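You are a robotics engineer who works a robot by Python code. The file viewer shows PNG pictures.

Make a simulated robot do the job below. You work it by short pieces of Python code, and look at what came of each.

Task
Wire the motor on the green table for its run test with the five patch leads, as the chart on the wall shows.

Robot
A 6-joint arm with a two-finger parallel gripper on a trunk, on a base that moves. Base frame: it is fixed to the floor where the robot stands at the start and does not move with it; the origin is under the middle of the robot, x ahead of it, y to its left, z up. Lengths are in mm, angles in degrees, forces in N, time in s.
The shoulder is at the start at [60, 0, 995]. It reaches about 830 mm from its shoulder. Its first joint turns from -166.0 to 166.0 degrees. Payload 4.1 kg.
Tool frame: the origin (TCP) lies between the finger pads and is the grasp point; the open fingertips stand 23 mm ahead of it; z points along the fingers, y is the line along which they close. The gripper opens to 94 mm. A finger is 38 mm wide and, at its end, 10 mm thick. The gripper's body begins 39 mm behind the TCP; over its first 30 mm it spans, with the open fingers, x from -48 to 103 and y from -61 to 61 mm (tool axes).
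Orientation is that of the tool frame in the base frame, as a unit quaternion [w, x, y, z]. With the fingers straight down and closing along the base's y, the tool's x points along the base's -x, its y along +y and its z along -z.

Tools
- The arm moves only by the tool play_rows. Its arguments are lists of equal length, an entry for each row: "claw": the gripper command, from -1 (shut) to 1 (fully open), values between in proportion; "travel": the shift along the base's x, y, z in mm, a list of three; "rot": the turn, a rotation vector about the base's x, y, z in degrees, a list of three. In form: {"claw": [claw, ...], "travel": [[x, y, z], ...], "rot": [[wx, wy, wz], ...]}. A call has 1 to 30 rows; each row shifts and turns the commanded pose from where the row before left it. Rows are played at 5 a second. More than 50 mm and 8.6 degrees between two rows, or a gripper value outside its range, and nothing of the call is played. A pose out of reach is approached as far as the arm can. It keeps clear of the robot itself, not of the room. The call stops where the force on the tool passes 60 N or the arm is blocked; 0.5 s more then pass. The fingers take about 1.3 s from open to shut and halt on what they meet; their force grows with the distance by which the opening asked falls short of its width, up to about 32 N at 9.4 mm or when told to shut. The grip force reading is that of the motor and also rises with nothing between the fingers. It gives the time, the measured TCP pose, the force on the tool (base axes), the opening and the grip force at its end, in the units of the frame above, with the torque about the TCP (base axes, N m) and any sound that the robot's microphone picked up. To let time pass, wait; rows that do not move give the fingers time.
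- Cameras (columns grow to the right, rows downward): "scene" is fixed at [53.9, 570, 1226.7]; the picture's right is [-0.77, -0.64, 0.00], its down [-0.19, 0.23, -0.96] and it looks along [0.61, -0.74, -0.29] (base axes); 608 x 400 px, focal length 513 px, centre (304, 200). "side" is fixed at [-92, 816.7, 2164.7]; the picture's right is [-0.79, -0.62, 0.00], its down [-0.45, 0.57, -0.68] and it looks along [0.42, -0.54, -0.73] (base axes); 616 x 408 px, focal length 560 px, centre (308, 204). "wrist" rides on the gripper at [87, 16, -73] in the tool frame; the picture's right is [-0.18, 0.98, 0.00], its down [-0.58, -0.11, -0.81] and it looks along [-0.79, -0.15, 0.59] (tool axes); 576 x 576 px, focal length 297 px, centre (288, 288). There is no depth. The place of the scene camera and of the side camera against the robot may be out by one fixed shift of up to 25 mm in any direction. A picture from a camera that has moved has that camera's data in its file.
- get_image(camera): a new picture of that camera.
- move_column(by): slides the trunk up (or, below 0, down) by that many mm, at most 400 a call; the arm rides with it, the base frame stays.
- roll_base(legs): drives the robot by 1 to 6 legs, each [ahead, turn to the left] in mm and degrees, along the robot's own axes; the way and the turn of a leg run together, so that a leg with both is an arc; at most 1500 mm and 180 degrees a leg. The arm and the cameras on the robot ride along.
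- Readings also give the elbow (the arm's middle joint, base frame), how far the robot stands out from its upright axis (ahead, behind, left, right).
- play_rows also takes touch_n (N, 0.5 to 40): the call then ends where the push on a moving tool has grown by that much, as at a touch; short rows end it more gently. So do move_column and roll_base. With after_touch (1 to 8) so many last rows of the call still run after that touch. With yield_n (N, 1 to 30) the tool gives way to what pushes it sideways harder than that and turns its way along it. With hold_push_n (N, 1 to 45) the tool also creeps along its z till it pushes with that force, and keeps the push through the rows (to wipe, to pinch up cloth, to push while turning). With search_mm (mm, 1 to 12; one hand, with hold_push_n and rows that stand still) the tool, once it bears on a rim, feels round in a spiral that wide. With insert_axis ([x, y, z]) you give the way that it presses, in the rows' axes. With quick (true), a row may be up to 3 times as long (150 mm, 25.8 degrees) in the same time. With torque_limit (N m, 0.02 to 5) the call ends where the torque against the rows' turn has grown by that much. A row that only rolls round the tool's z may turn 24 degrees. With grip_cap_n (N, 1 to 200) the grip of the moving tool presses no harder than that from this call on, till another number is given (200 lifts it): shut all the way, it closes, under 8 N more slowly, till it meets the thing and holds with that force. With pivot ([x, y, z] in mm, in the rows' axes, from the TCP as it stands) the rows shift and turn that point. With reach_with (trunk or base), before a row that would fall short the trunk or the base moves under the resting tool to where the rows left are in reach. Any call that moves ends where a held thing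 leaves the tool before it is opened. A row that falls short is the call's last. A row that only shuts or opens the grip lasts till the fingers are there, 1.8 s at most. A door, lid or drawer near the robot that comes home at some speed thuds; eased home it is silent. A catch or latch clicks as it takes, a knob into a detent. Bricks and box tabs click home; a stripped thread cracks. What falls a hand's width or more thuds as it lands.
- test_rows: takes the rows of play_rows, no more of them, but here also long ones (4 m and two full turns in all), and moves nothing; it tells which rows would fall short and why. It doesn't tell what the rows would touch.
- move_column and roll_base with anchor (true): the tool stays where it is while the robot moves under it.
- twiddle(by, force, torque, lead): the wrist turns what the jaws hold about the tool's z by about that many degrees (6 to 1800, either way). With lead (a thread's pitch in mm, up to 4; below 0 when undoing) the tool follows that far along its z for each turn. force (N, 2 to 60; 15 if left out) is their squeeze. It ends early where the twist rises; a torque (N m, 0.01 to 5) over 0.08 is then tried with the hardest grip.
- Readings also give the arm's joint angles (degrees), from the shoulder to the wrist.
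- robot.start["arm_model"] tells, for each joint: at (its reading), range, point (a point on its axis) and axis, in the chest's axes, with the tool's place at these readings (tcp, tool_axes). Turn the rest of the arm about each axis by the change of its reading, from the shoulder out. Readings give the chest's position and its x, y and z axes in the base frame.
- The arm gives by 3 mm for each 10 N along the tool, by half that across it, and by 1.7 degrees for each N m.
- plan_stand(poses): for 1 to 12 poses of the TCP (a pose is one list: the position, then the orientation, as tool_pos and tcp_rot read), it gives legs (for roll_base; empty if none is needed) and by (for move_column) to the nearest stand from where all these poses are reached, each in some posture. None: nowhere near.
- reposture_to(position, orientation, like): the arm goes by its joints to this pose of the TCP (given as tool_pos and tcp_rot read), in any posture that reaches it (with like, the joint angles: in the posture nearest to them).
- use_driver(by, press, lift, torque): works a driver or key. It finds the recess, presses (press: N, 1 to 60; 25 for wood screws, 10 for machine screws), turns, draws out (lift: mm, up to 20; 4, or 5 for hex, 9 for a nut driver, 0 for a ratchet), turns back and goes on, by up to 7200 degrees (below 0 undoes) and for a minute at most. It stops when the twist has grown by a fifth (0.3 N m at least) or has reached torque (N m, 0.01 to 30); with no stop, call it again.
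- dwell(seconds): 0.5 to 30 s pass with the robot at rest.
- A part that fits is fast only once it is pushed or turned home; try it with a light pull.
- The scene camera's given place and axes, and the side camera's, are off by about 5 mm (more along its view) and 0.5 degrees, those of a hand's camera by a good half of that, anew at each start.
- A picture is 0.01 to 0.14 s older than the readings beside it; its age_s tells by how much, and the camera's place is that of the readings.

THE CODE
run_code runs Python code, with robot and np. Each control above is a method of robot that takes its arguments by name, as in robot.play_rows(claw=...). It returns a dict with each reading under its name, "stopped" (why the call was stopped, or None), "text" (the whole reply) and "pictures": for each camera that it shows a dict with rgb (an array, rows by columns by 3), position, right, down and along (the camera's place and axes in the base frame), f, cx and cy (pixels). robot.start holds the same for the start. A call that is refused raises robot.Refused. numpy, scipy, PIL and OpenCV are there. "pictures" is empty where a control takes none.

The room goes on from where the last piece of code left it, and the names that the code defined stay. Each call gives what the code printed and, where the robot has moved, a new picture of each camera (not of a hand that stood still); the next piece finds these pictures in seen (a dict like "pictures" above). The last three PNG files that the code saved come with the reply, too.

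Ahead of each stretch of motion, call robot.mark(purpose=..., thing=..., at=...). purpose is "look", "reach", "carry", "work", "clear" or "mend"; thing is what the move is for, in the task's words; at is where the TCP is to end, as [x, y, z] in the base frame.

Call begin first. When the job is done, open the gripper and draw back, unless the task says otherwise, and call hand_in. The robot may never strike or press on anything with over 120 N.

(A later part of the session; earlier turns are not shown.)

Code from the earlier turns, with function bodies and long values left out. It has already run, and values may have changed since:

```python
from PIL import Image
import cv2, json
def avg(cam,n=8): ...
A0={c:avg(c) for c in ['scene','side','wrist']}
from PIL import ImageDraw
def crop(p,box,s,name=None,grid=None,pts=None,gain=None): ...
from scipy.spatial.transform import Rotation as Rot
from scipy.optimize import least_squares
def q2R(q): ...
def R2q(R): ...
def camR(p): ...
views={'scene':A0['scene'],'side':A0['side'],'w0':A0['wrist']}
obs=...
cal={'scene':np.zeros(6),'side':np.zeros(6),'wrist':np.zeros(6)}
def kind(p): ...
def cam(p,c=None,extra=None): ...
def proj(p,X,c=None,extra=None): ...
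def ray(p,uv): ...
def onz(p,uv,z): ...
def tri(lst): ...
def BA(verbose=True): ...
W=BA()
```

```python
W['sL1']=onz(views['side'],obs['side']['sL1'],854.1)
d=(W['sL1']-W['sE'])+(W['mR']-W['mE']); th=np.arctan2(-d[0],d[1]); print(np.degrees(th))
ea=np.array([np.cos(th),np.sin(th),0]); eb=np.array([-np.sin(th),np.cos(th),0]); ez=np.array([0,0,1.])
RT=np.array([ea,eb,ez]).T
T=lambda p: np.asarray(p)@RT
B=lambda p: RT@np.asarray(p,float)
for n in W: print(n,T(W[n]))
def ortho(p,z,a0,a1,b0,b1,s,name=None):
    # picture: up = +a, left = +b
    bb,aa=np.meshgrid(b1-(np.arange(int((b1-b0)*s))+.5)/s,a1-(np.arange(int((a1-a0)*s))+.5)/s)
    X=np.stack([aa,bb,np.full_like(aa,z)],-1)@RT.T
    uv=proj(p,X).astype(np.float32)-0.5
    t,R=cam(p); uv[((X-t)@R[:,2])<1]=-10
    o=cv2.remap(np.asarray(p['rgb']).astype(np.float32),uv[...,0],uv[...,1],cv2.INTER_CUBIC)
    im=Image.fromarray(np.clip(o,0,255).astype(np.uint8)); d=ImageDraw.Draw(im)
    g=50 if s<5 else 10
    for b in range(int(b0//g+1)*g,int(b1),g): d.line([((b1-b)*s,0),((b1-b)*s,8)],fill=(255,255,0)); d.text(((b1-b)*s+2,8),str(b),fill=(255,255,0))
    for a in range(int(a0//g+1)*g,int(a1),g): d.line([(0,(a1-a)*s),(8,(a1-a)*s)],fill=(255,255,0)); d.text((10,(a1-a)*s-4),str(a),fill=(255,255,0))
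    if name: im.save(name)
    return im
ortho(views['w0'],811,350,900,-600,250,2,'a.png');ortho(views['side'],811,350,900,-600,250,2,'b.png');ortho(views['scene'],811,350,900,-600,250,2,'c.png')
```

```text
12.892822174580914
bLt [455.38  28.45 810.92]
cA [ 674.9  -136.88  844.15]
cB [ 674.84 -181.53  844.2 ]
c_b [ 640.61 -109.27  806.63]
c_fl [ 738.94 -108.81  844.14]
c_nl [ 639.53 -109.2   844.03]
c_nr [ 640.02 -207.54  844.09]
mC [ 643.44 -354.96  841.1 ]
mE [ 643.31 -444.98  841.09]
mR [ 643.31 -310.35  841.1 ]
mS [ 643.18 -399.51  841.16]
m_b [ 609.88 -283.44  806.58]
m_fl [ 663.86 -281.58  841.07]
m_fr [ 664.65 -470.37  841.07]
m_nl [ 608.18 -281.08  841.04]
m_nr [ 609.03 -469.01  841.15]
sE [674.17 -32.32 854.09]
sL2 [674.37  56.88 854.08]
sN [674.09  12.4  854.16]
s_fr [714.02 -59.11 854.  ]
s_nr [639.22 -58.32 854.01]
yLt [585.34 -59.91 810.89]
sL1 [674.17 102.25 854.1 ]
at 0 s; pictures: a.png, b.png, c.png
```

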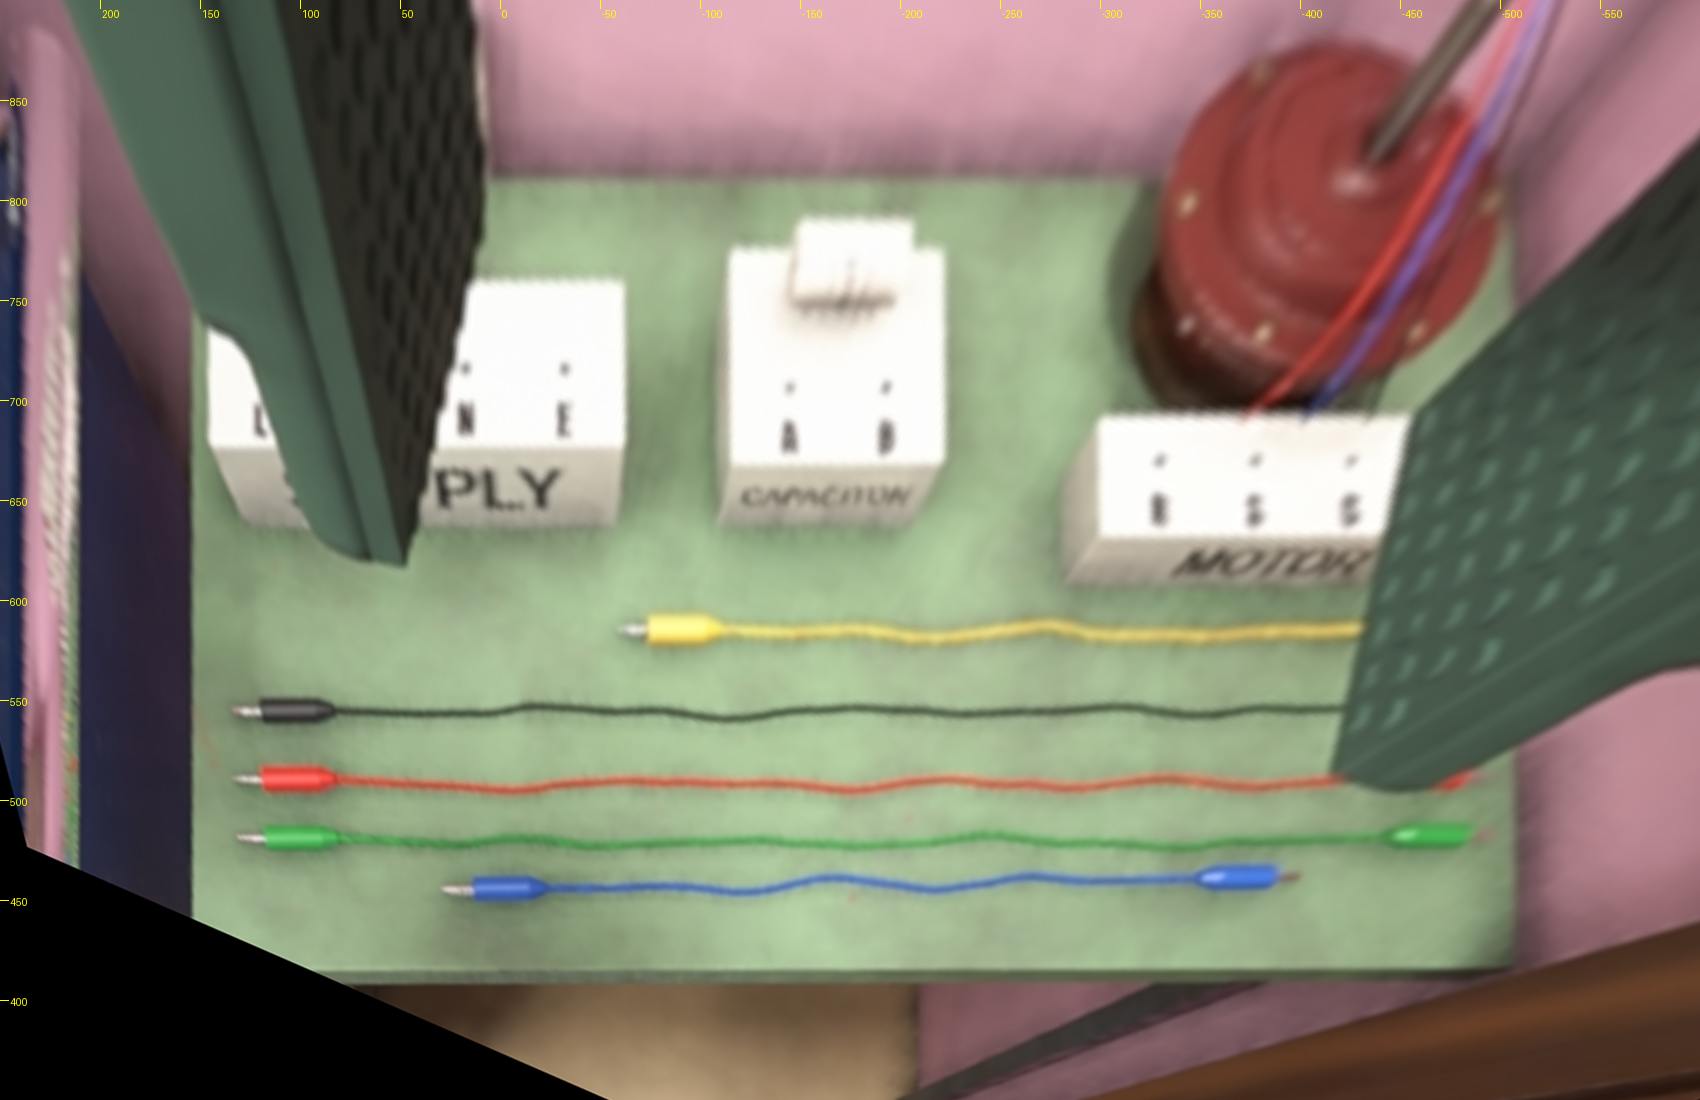

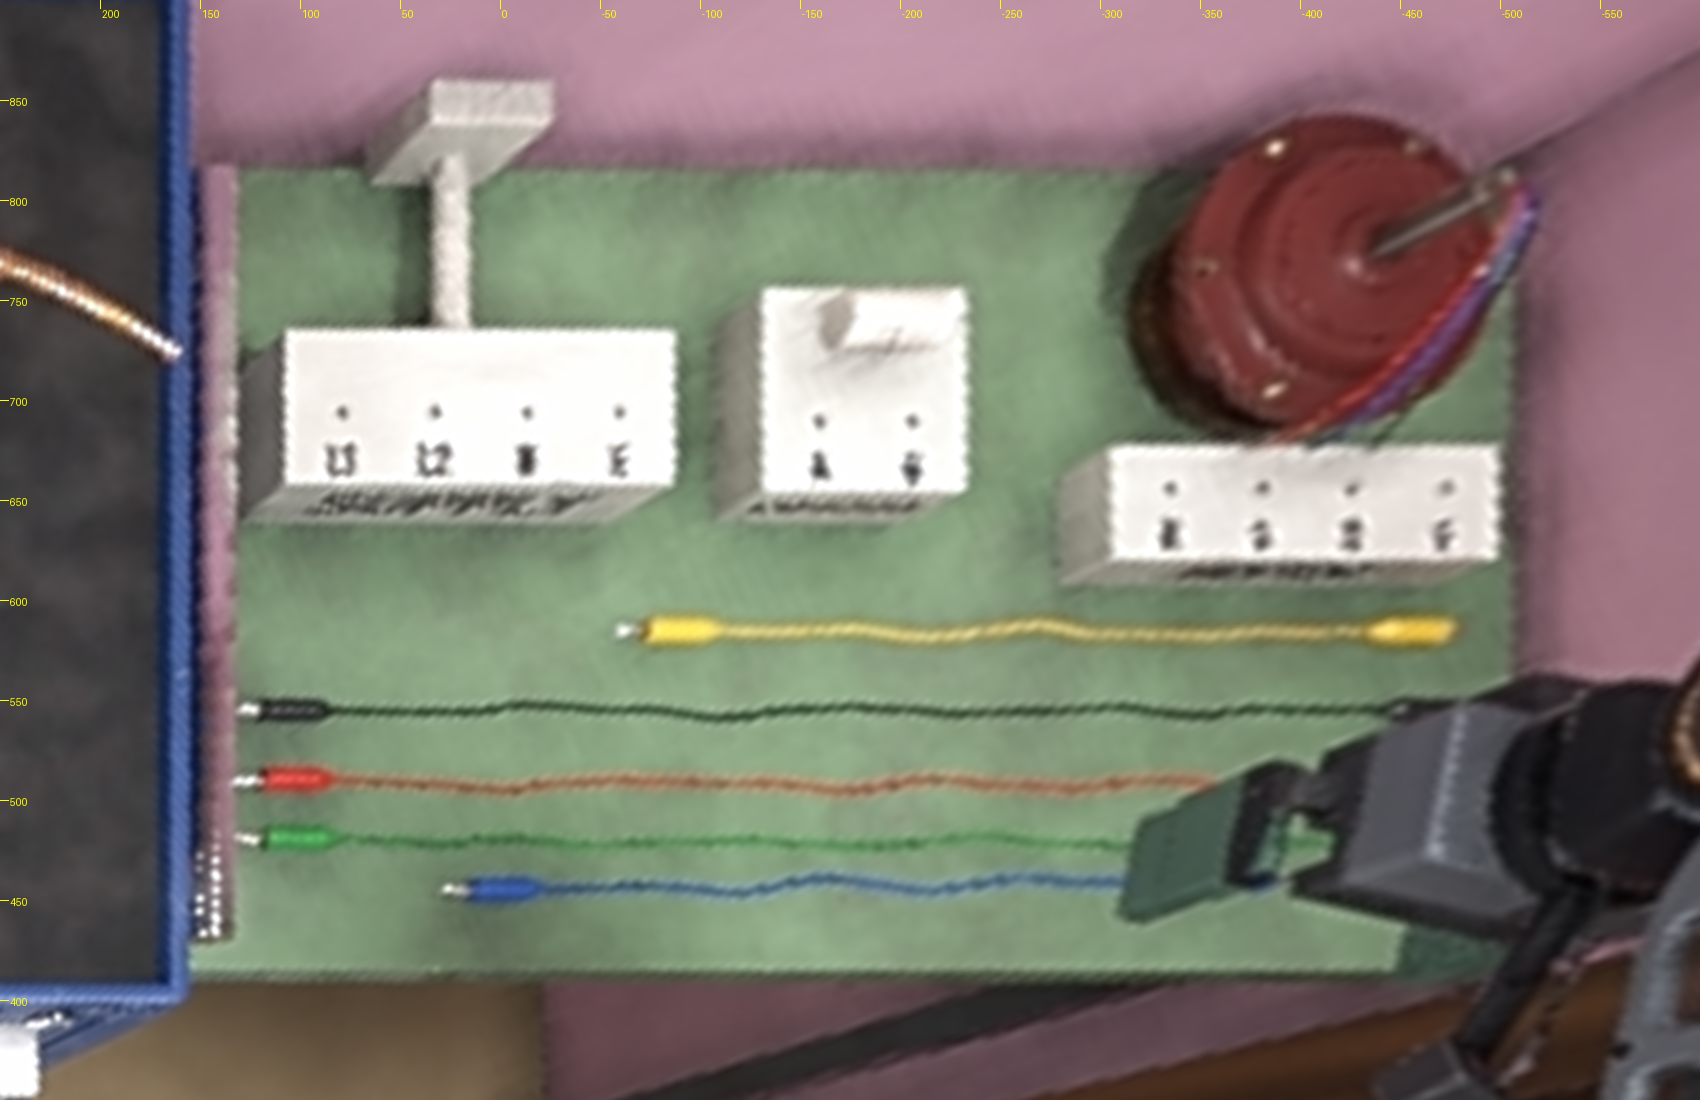

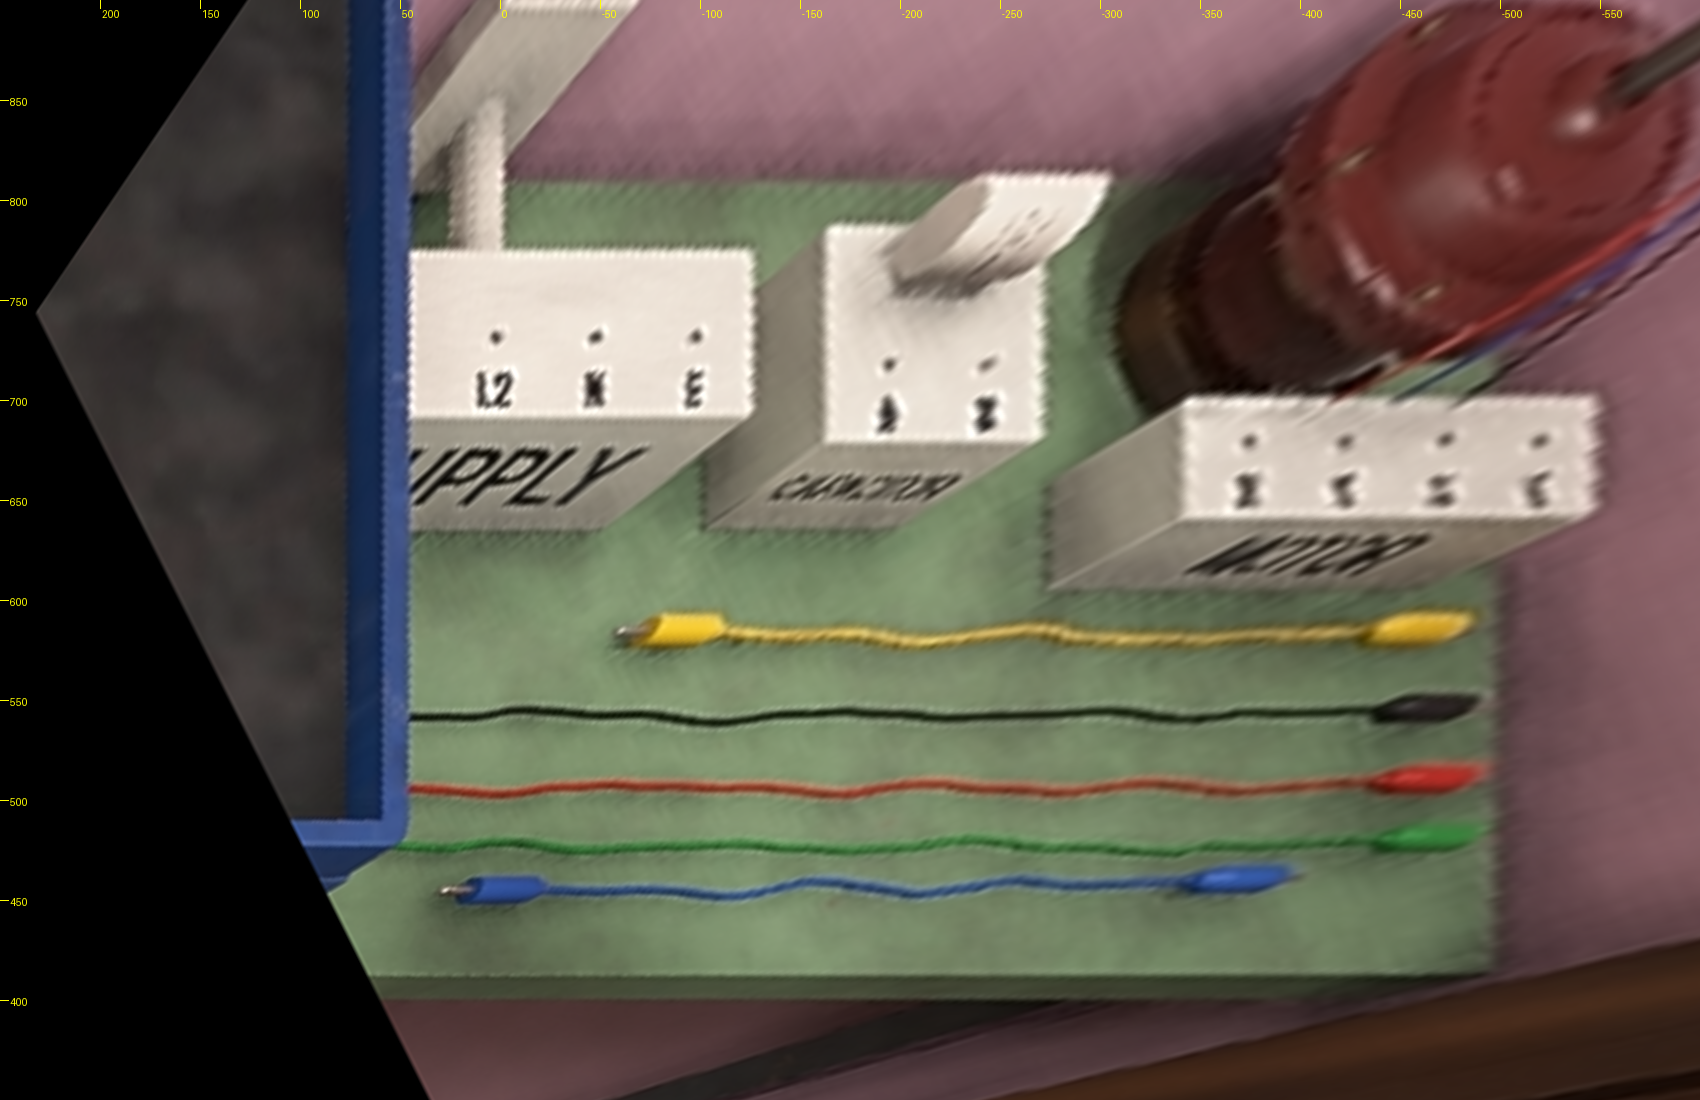

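```python
Rt0=q2R(robot.start['tcp_rot']); pt0=np.array(robot.start['tool_pos'])
def plane(p,O,U,V,u0,u1,v0,v1,s,name=None,g=10,gamma=1):
    uu,vv=np.meshgrid(u0+(np.arange(int((u1-u0)*s))+.5)/s,v0+(np.arange(int((v1-v0)*s))+.5)/s)
    X=O+uu[...,None]*U+vv[...,None]*V
    uv=proj(p,X).astype(np.float32)-0.5
    t,R=cam(p); uv[((X-t)@R[:,2])<1]=-10
    o=cv2.remap(np.asarray(p['rgb']).astype(np.float32),uv[...,0],uv[...,1],cv2.INTER_CUBIC)
    o=255*(np.clip(o,0,255)/255)**gamma
    im=Image.fromarray(o.astype(np.uint8)); d=ImageDraw.Draw(im)
    for u in range(int(u0//g+1)*g,int(u1),g): d.line([((u-u0)*s,0),((u-u0)*s,8)],fill=(255,255,0)); d.text(((u-u0)*s+2,8),str(u),fill=(255,255,0))
    for v in range(int(v0//g+1)*g,int(v1),g): d.line([(0,(v-v0)*s),(8,(v-v0)*s)],fill=(255,255,0)); d.text((10,(v-v0)*s-4),str(v),fill=(255,255,0))
    if name: im.save(name)
    return im
def cat(ims,name):
    Wd=sum(i.width for i in ims);H=max(i.height for i in ims); o=Image.new('RGB',(Wd,H));x=0
    for i in ims:o.paste(i,(x,0));x+=i.width
    o.save(name)
cat([plane(views['w0'],pt0+Rt0[:,1]*y,Rt0[:,0],Rt0[:,2],-35,35,-45,35,10,gamma=.6) for y in(-47,47)],'a.png')
q=dict(A0['scene']);q['rgb']=255*(q['rgb']/255)**.6
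crop(q,(340,0,510,115),9,'b.png',grid=10)
q=dict(A0['side']);q['rgb']=255*(q['rgb']/255)**.7
crop(q,(330,115,450,235),10,'c.png',grid=10)
```

```text
at 0 s; pictures: a.png, b.png, c.png
```

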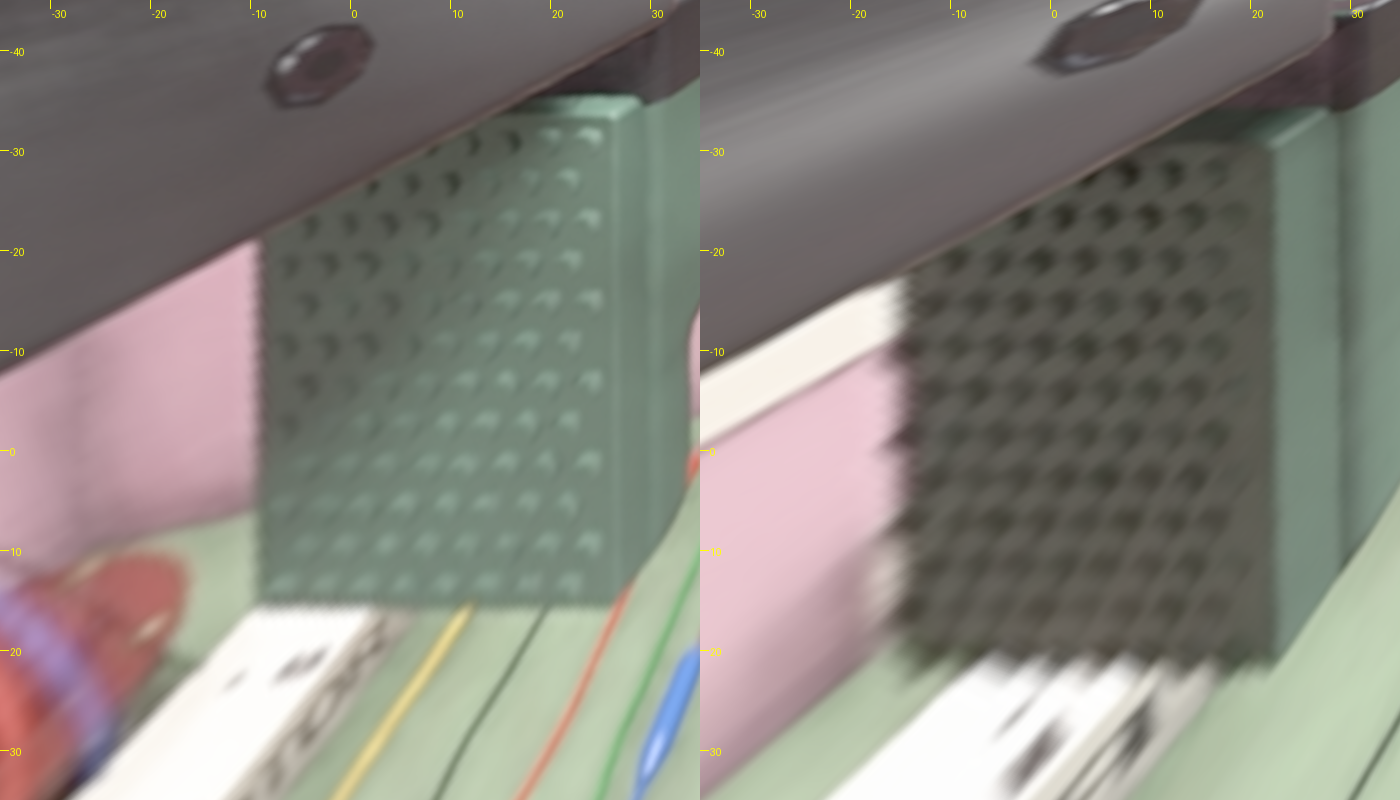

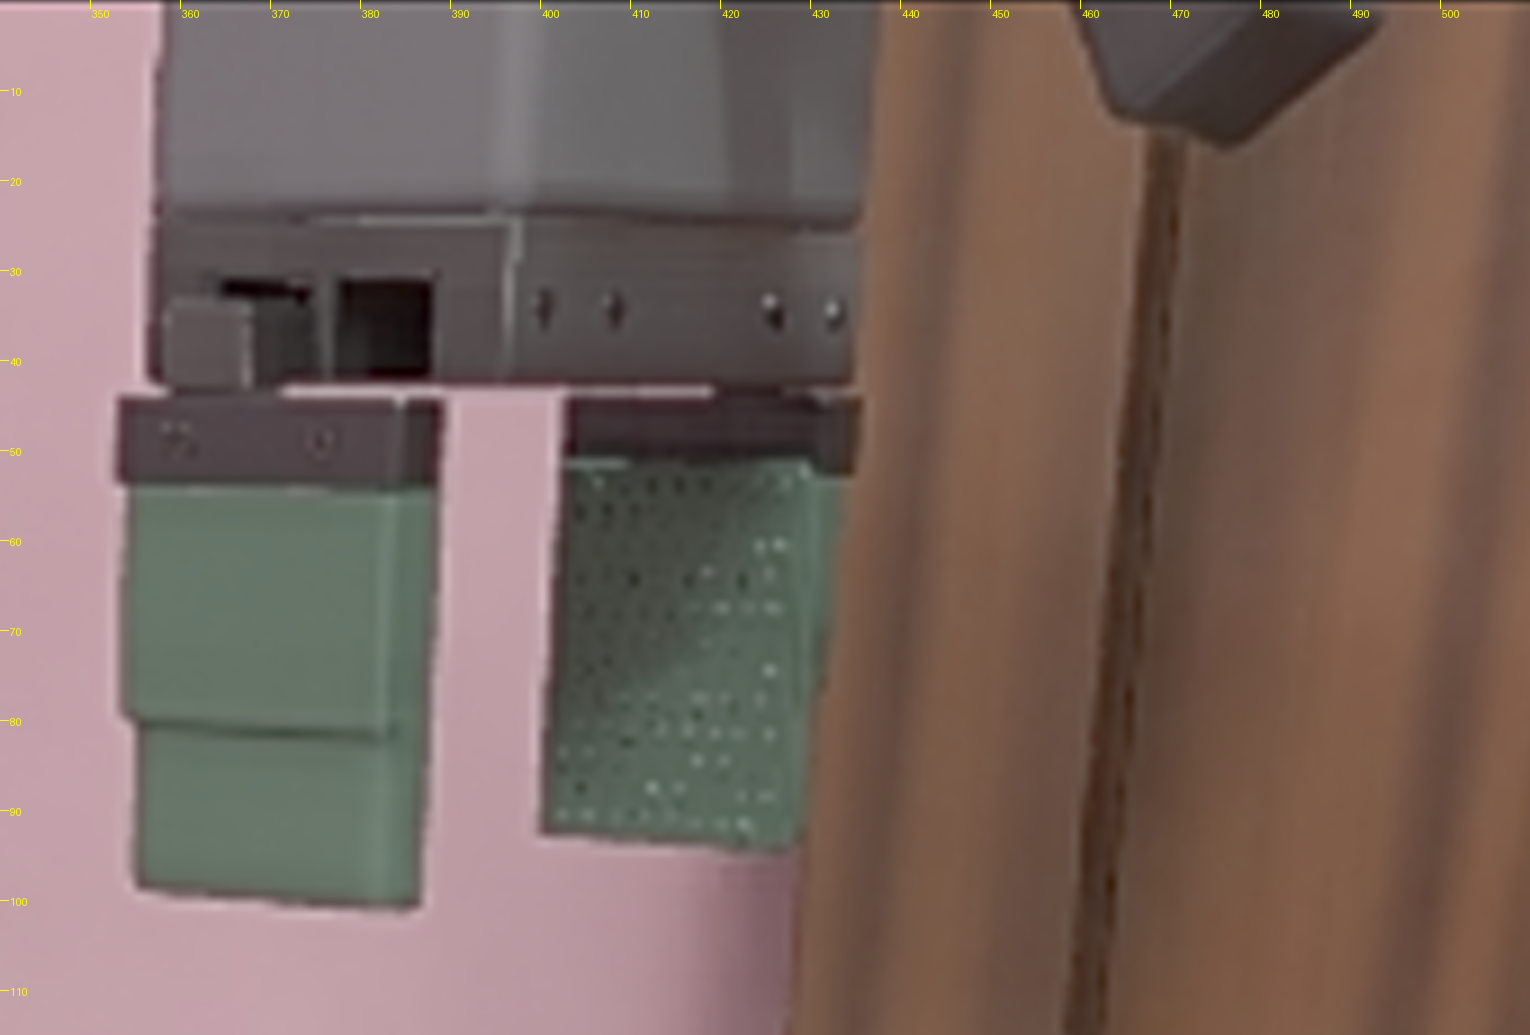

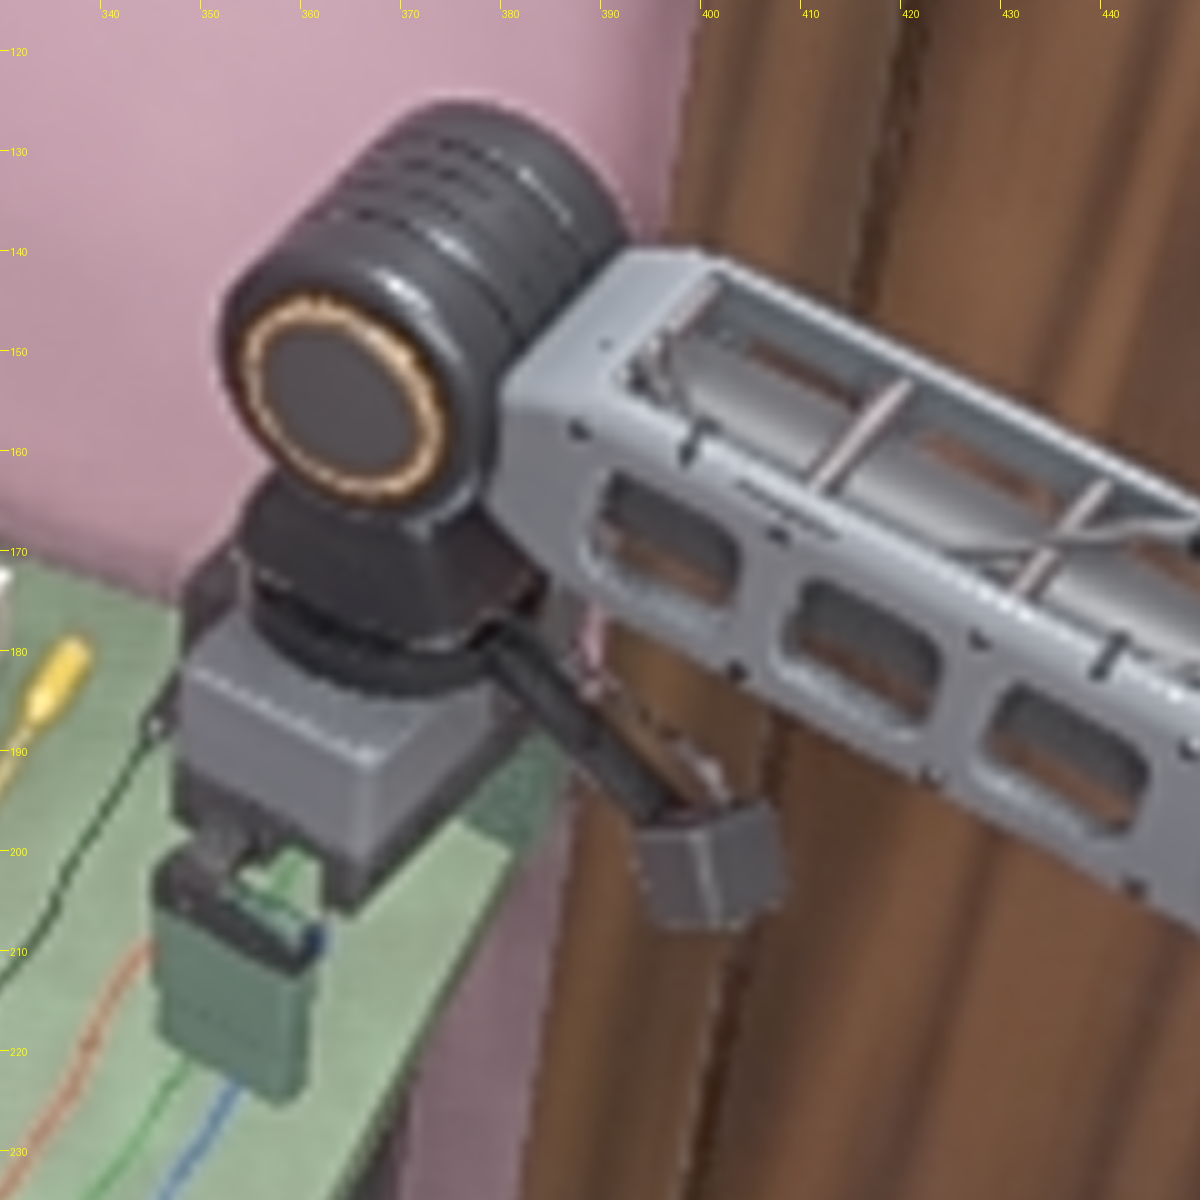

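```python
q=dict(A0['wrist']);q['rgb']=255*(q['rgb']/255)**.6
crop(q,(20,195,215,450),5,'a.png',grid=10);crop(q,(385,150,560,440),5,'b.png',grid=10)
```

```text
at 0 s; pictures: a.png, b.png
```

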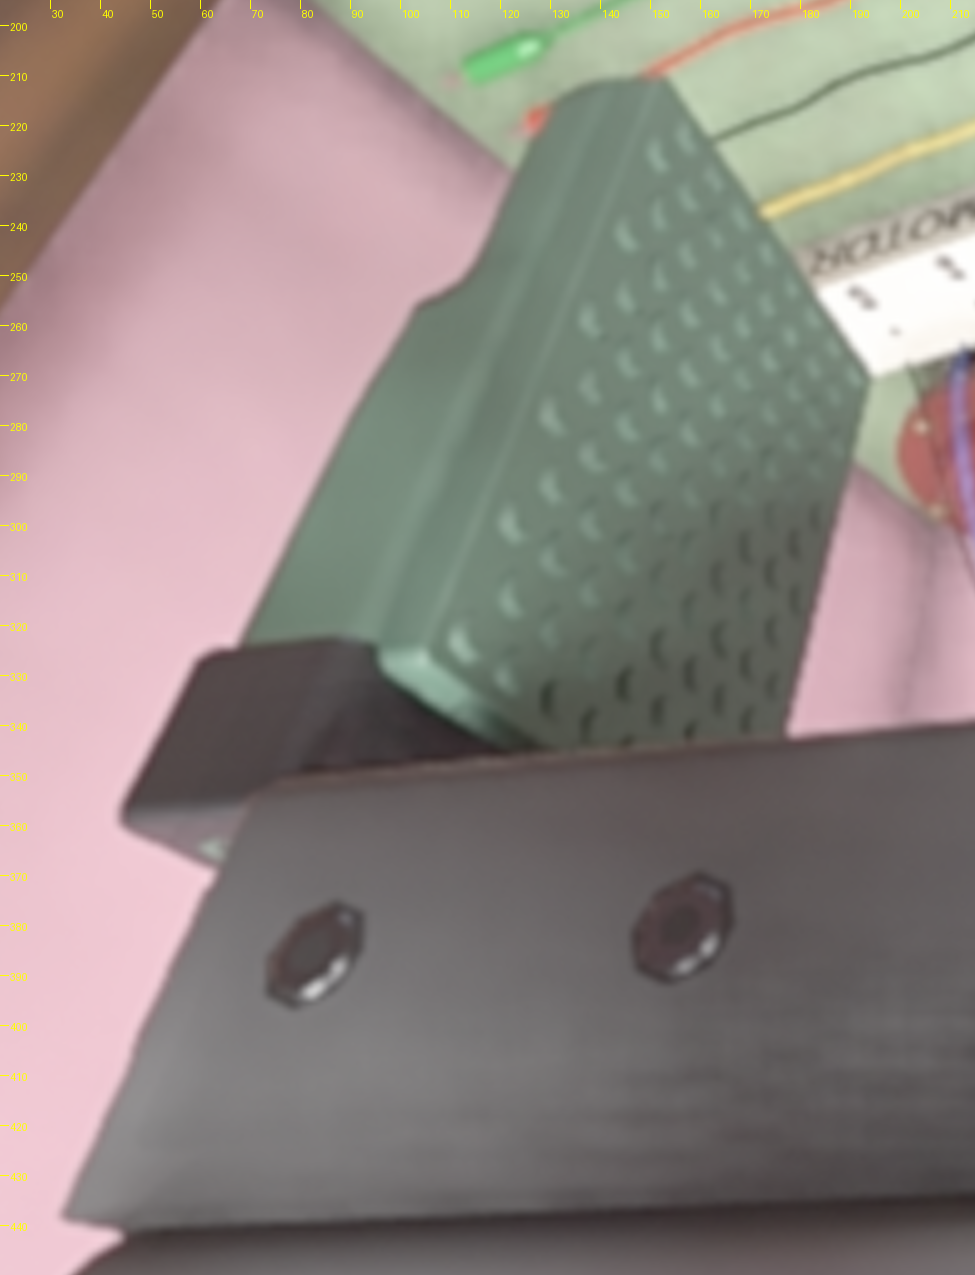

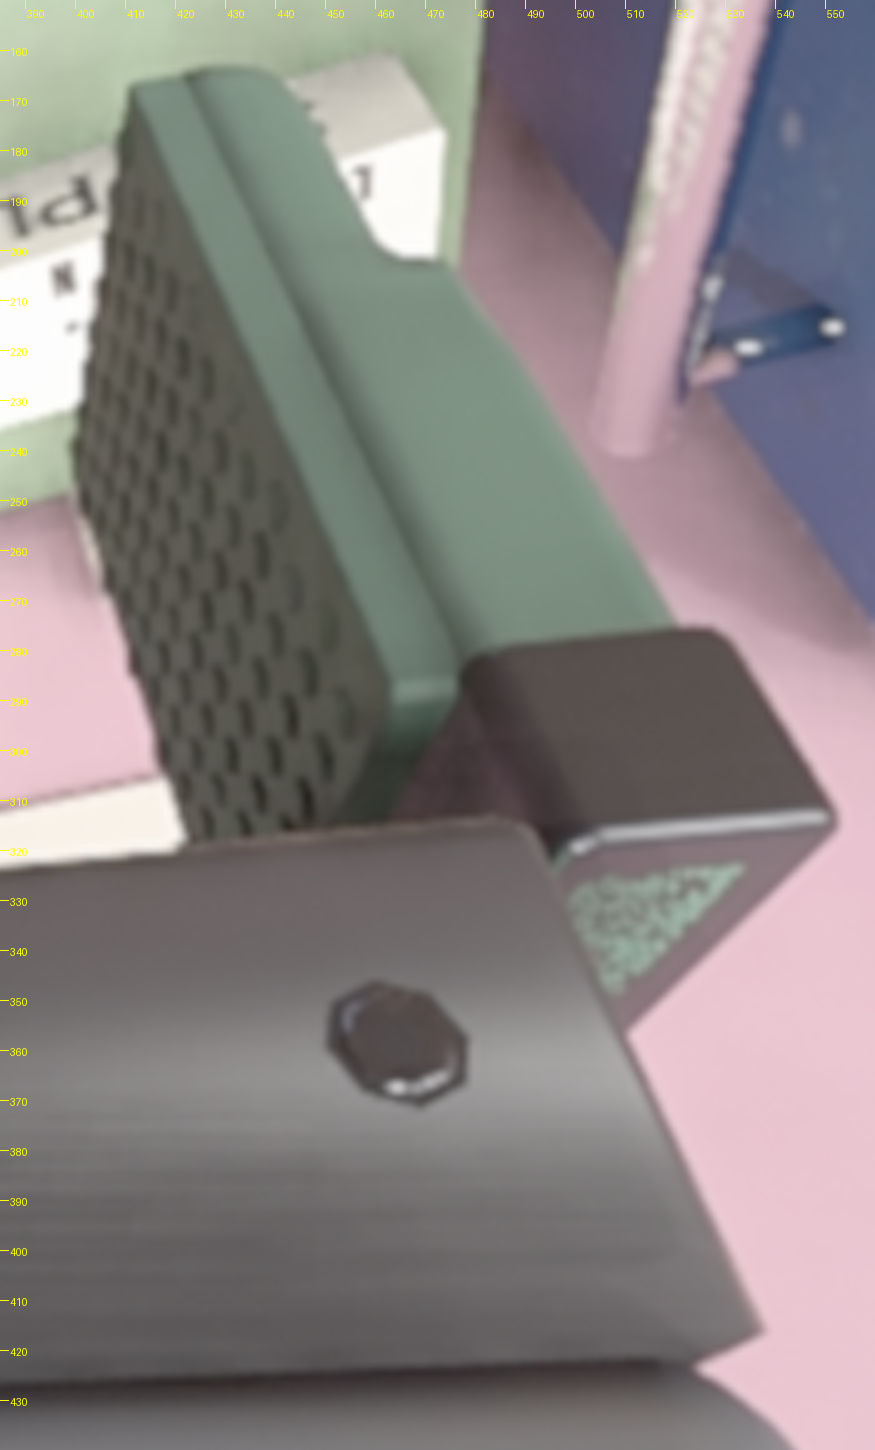

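```python
def hand_res(c,h):
    w,g,zr,zt,sx,sz,s1,s2,rx,ry,rz1,rz2=h
    Pm=np.array([[w,-g,zt],[-w,-g,zt],[w,-g,zr],[w,g,zt],[-w,g,zt],[w,g,zr],[sx,-s2,sz],[sx,s2,sz],[rx,-ry,rz1],[rx,ry,rz1],[rx,-ry,rz2],[rx,ry,rz2]])
    uv=np.array([(152.8,210.2),(194.2,270.8),(104.8,325.5),(411,166.8),(399.2,243),(463.2,287.5),(82.8,385.8),(464.5,358.6),(73,351),(490,313.5),(32,438),(537.8,416)])
    sg=np.array([.7,.8,1.5,.7,1.5,1.5,.5,.5,2,2,1,1])[:,None]
    e=(proj(views['w0'],pt0+Pm@Rt0.T,c)-uv)/sg
    return np.r_[e.ravel(),(g-47.4)/.6,(zt-23)/.7,(w-18.5)/.7,(s1-20)]
h0=np.array([18.5,47.4,-30,23,26,-50,20,40,25,48,-39,-58.])
s=least_squares(lambda x:np.r_[hand_res(x[:6],x[6:]),x[:3]/[3,3,5],x[3:6]/.3],np.r_[np.zeros(6),h0])
print(s.x,s.cost);print(s.fun); h0=s.x[6:]
t,R=cam(views['w0'],s.x[:6]); print((t-pt0)@Rt0)
print(np.sqrt(np.diag(np.linalg.inv(s.jac.T@s.jac))))
```

```text
[  2.92  -0.09   7.02   0.05  -0.06   0.18  18.5   47.66 -27.54  22.91  26.05 -47.71  20.    39.16  25.45  46.86 -38.66 -57.7 ] 2.752922000286816
[-0.32 -0.3   0.39 -0.57  0.12 -0.16 -0.11  0.46 -0.16  0.56  0.33  0.05  0.01  0.14 -0.01 -0.11 -0.49  0.21 -0.35 -0.22  0.22 -0.14  0.13  0.13  0.43 -0.12
 -0.    0.    0.97 -0.03  1.4   0.15 -0.2   0.6 ]
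[ 81.75  17.33 -69.07]
[0.46 0.82 1.47 0.25 0.2  0.09 0.31 0.55 0.97 0.69 0.8  1.11 1.   0.64 0.84 0.77 1.11 1.18]
at 0 s; pictures: none, as the robot has not moved
```

```python
def BA(verbose=True,show=None):
    global h0
    names=sorted({n for v in obs for n in obs[v] if sum(n in obs[w] for w in obs)>=2})
    wv=[v for v in obs if kind(views[v])=='wrist']
    X0=np.array([tri([(views[v],obs[v][n]) for v in obs if n in obs[v]]) for n in names])
    o=33+6*len(wv)
    def res(x):
        sh=x[:3]; c={'scene':x[3:9].copy(),'side':x[9:15].copy(),'wrist':x[15:21]}
        E=x[33:o].reshape(-1,6)
        X=x[o:].reshape(-1,3); r=[sh/14,hand_res(c['wrist'],x[21:33]),(E/[.4,.4,.4,.06,.06,.06]).ravel()]
        for k,(st,sr) in {'scene':(7,.4),'side':(7,.4),'wrist':(np.array([3,3,6]),.3)}.items(): r+= [c[k][:3]/st,c[k][3:]/sr]
        c['scene'][:3]+=sh;c['side'][:3]+=sh
        for v in obs:
            ns=[n for n in obs[v] if n in names]
            if not ns: continue
            e=proj(views[v],X[[names.index(n) for n in ns]],c[kind(views[v])],E[wv.index(v)] if v in wv else None)-np.array([obs[v][n] for n in ns])
            r.append((e/np.array([[0.6 if '_' in n or n.endswith('t') else 0.3] for n in ns])).ravel())
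        I=names.index
        for grp in (['mR','mC','mS','mE','m_nl','m_fl','m_nr','m_fr'],['cA','cB','c_nl','c_nr','c_fl'],['sE','sN','sL2','sL1','s_nr','s_fr'],['m_b','c_b'],['yLt','bLt']):
            z=X[[I(n) for n in grp if n in names],2]; r.append((z-z.mean())/0.2)
        for a,b in [('mR','mC'),('mC','mS'),('mS','mE'),('cA','cB'),('sE','sN'),('sN','sL2'),('sL2','sL1')]:
            if a in names and b in names: r.append([(np.linalg.norm(X[I(a)]-X[I(b)])-45)/0.4])
        return np.concatenate(r)
    s=least_squares(res,np.r_[np.zeros(15),cal['wrist'],h0,np.zeros(6*len(wv)),X0.ravel()]); x=s.x
    cal['scene']=x[3:9]+np.r_[x[:3],0,0,0];cal['side']=x[9:15]+np.r_[x[:3],0,0,0];cal['wrist']=x[15:21];h0=x[21:33]
    Wn=dict(zip(names,x[o:].reshape(-1,3)))
    sd=np.sqrt(np.diag(np.linalg.inv(s.jac.T@s.jac)))
    if verbose:
        print(round(s.cost,1),len(s.fun),cal,sd[15:21])
        for i,n in enumerate(names):
            if show is None or n in show: print(n,T(Wn[n]),sd[o+3*i:o+3*i+3],[np.round(np.linalg.norm(proj(views[v],Wn[n])-obs[v][n]),1).item() for v in obs if n in obs[v]])
    return Wn
W=BA(); W['sL1']=onz(views['side'],obs['side']['sL1'],W['sL2'][2])
print('handle far end',T(tri([(views['w0'],(511.5,238)),(views['side'],(182,289))])))
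print('cart corner',T(tri([(views['scene'],(258,378)),(views['side'],(306.5,349))])))
print('chart BL',T(tri([(views['scene'],(57,236.5)),(views['side'],(185.3,236.5))])))
print('chart BR',T(tri([(views['scene'],(218.3,175.5)),(views['side'],(257.5,148))])))
print('shaft top',T(tri([(views['scene'],(256.5,187)),(views['side'],(283.5,156)),(views['w0'],(228,317))])))
print('table corner',T(tri([(views['scene'],(414.5,246.5)),(views['w0'],(74,185))])))
print('door frame foot',T(onz(views['side'],(369,322),0)),T(onz(views['side'],(381,327),0)),'wall foot',T(onz(views['side'],(345,304),0)))
ortho(views['w0'],W['bLt'][2],400,720,-520,170,2.5,'a.png')
```

```text
10.0 207 {'scene': array([-6.29,  2.86,  6.18, -0.09,  0.4 , -0.01]), 'side': array([-8.25,  7.3 ,  5.33,  0.11, -0.12, -0.09]), 'wrist': array([ 2.81, -0.18,  7.29,  0.04, -0.01,  0.17])} [0.41 0.81 1.48 0.24 0.18 0.09]
bLt [462.68  28.67 804.49] [2.08 1.51 3.57] [0.2, 0.3, 0.3]
cA [ 683.09 -137.76  837.87] [3.22 1.66 3.49] [0.1, 0.1, 0.1]
cB [ 683.02 -182.72  837.9 ] [3.18 1.69 3.48] [0.1, 0.1, 0.1]
c_b [ 648.92 -110.19  799.8 ] [3.26 1.84 3.9 ] [0.2, 0.6, 0.3]
c_fl [ 747.55 -109.7   837.87] [3.63 1.95 3.48] [0.2, 0.1, 0.1]
c_nl [ 647.51 -109.87  837.85] [3.06 1.73 3.48] [0.4, 0.2, 0.2]
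c_nr [ 647.89 -208.68  837.86] [3.22 1.9  3.49] [0.5, 0.1, 0.6]
mC [ 651.53 -357.37  834.27] [3.67 2.49 3.89] [0.2, 0.0, 0.1]
mE [ 651.25 -447.38  834.29] [3.72 2.63 3.88] [0.1, 0.1]
mR [ 651.42 -312.4   834.29] [3.7  2.41 3.9 ] [0.0, 0.0, 0.1]
mS [ 651.29 -402.34  834.3 ] [3.66 2.59 3.88] [0.3, 0.3, 0.1]
m_b [ 617.73 -285.16  799.79] [3.39 2.31 3.91] [0.2, 0.1, 0.1]
m_fl [ 672.16 -283.57  834.28] [3.8  2.38 3.88] [0.2, 0.2, 0.2]
m_fr [ 672.78 -473.19  834.28] [4.28 3.53 3.89] [0.2, 0.1]
m_nl [ 616.11 -282.94  834.28] [3.46 2.32 3.88] [0.3, 0.2, 0.1]
m_nr [ 616.9  -471.84  834.29] [4.03 3.53 3.89] [0.3, 0.3]
sE [682.46 -32.75 848.  ] [2.9  1.74 3.29] [0.0, 0.2, 0.2]
sL2 [682.56  57.15 848.02] [3.07 1.84 3.31] [0.1, 0.1]
sN [682.45  12.21 848.04] [2.93 1.79 3.29] [0.1, 0.1, 0.1]
s_fr [722.4  -59.63 847.99] [3.33 1.9  3.3 ] [0.3, 0.0, 0.2]
s_nr [647.21 -58.72 847.99] [2.91 1.72 3.3 ] [0.4, 0.1, 0.4]
yLt [593.17 -60.29 804.48] [2.75 1.64 3.58] [0.4, 0.3, 0.4]
handle far end [775.68 180.99 888.9 ]
cart corner [373.35 232.28 960.56]
chart BL [838.67  56.66 947.16]
chart BR [ 837.88 -363.3   947.34]
shaft top [ 752.11 -382.67  926.69]
table corner [ 422.74 -509.74  799.21]
door frame foot [ 408.29 -476.86    0.  ] [ 351.5  -476.01    0.  ] wall foot [ 540.69 -517.49    0.  ]
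at 0 s; pictures: a.png
```

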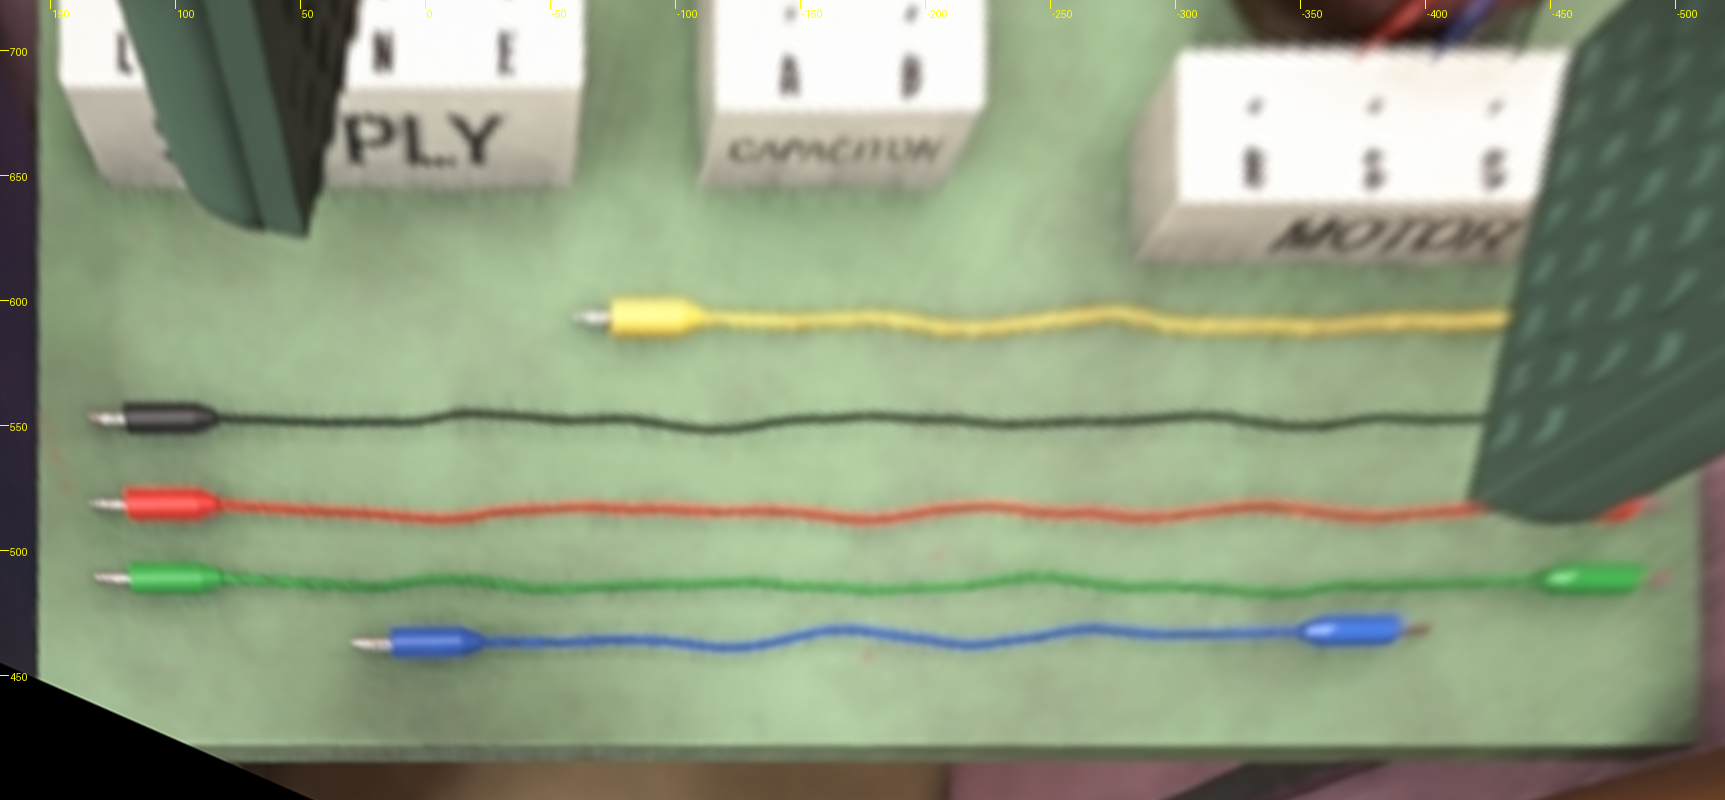

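```python
AM=robot.start['arm_model']; q0=np.array(AM['at']); JP=np.array(AM['point']); JA=np.array(AM['axis']); JR=np.array(AM['range'])
chest=np.array(robot.start['chest position'])
def FK(q):
    R=np.eye(3);t=np.zeros(3);pts=[]
    for i in range(7):
        pts.append(R@JP[i]+t)
        if i==2: continue
        Ri=Rot.from_rotvec(JA[i]/np.linalg.norm(JA[i])*np.radians(q[i]-q0[i])).as_matrix()
        t=R@(JP[i]-Ri@JP[i])+t; R=R@Ri
    return R@np.array(AM['tcp'])+t+chest,R@np.array(AM['tool_axes']).T,np.array(pts)+chest
def IK(p,R,qs):
    def f(x):
        pp,RR,_=FK(np.insert(x,2,0)); return np.r_[pp-p,200*Rot.from_matrix(RR@R.T).as_rotvec()]
    s=least_squares(f,np.delete(qs,2)); return np.insert(s.x,2,0),np.sqrt(2*s.cost)
PHI=np.radians(35)
pT=np.array([np.sin(PHI),0,np.cos(PHI)]); nT=np.array([np.cos(PHI),0,-np.sin(PHI)]); yT=np.array([0,1.,0])
FT=np.array([nT,yT,pT]).T
C1=np.array([-18.5,0,23.]); C2=np.array([18.5,0,23.])
S_T=C1+5.0*nT+24.0*pT   # plug shoulder in tool frame
def hdir(deg): return np.cos(np.radians(deg))*ea+np.sin(np.radians(deg))*eb   # angle from +a toward +b
def Rplug(n,p): return np.array([n,np.cross(p,n),p]).T@FT.T
def Rpick(deg): return Rplug(ez,hdir(deg))
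def Rins(deg): return Rplug(hdir(deg),-ez)
def pose(S,R,ST=None): return np.asarray(S)-R@(S_T if ST is None else ST),R
tests={'yL':pose(B([593,-74,805]),Rpick(90)),'L2':pose(W['sL2'],Rins(180)),'yR':pose(B([585,-250,805]),Rpick(-90)),'A':pose(W['cA'],Rins(175)),
'kL':pose(B([553,120,805]),Rpick(90)),'gL':pose(B([489,119,805]),Rpick(90)),'L1':pose(W['sL1'],Rins(185)),'kR':pose(B([553,-485,805]),Rpick(-90)),'mE':pose(W['mE'],Rins(160)),'gR':pose(B([489,-487,805]),Rpick(-90)),'bL':pose(B([463,14,805]),Rpick(90))}
for k,(p,R) in tests.items():
    q=q0.copy(); rv=Rot.from_matrix(R@Rt0.T).as_rotvec()
    for s_ in np.linspace(0,1,8)[1:]:
        q,e=IK(pt0+(p-pt0)*s_,Rot.from_rotvec(rv*s_).as_matrix()@Rt0,q)
    pts=FK(q)[2]
    print(k,np.round(q),round(e,1),'elbow',np.round(T(pts[3])),'wrist',np.round(T(pts[5])))
    r=robot.test_rows(claw=[0],travel=[(p-pt0).tolist()],rot=[np.degrees(rv).tolist()]); print('   ',r['text'][:200])
```

```text
yL [11. 63.  0. 64. 49. 85. 47.] 0.0 elbow [ 328. -133. 1104.] wrist [ 593. -251.  930.]
    every row is in reach
L2 [-21.  39.   0.  91. -17.  16.  24.] 0.0 elbow [ 280.   18. 1216.] wrist [ 558.   57. 1025.]
    every row is in reach
yR [ -7.  54.   0.  83. -68.  61. -51.] 0.0 elbow [ 330.  -44. 1151.] wrist [585. -73. 930.]
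    every row is in reach
A [ -0.  41.   0.  89.  17.  15. -23.] 0.0 elbow [ 286.  -65. 1206.] wrist [ 559. -127. 1015.]
    every row is in reach
kL [-8. 49.  0. 93. 63. 66. 42.] 0.0 elbow [ 317.  -37. 1172.] wrist [553. -57. 930.]
    every row is in reach
gL [ -7.  42.   0. 109.  66.  63.  34.] 0.0 elbow [ 292.  -38. 1205.] wrist [489. -58. 930.]
    every row is in reach
L1 [-25.  40.   0.  90. -14.  16.  19.] 0.0 elbow [ 281.   33. 1212.] wrist [ 558.   91. 1025.]
    every row is in reach
kR [ 18.  61.   0.  68. -76.  47. -67.] 0.0 elbow [ 308. -163. 1114.] wrist [ 553. -308.  930.]
    every row is in reach
mE [ 26.  62.   0.  52.  19.  35. -32.] 0.0 elbow [ 284. -199. 1112.] wrist [ 534. -405. 1012.]
    every row is in reach
gR [ 22.  53.   0.  85. -87.  43. -55.] 0.0 elbow [ 281. -167. 1156.] wrist [ 489. -310.  930.]
    every row is in reach
bL [  7.  42.   0. 109.  55.  69.  30.] 0.0 elbow [ 278.  -95. 1205.] wrist [ 463. -163.  930.]
    every row is in reach
at 0 s; pictures: scene, wrist, side
```

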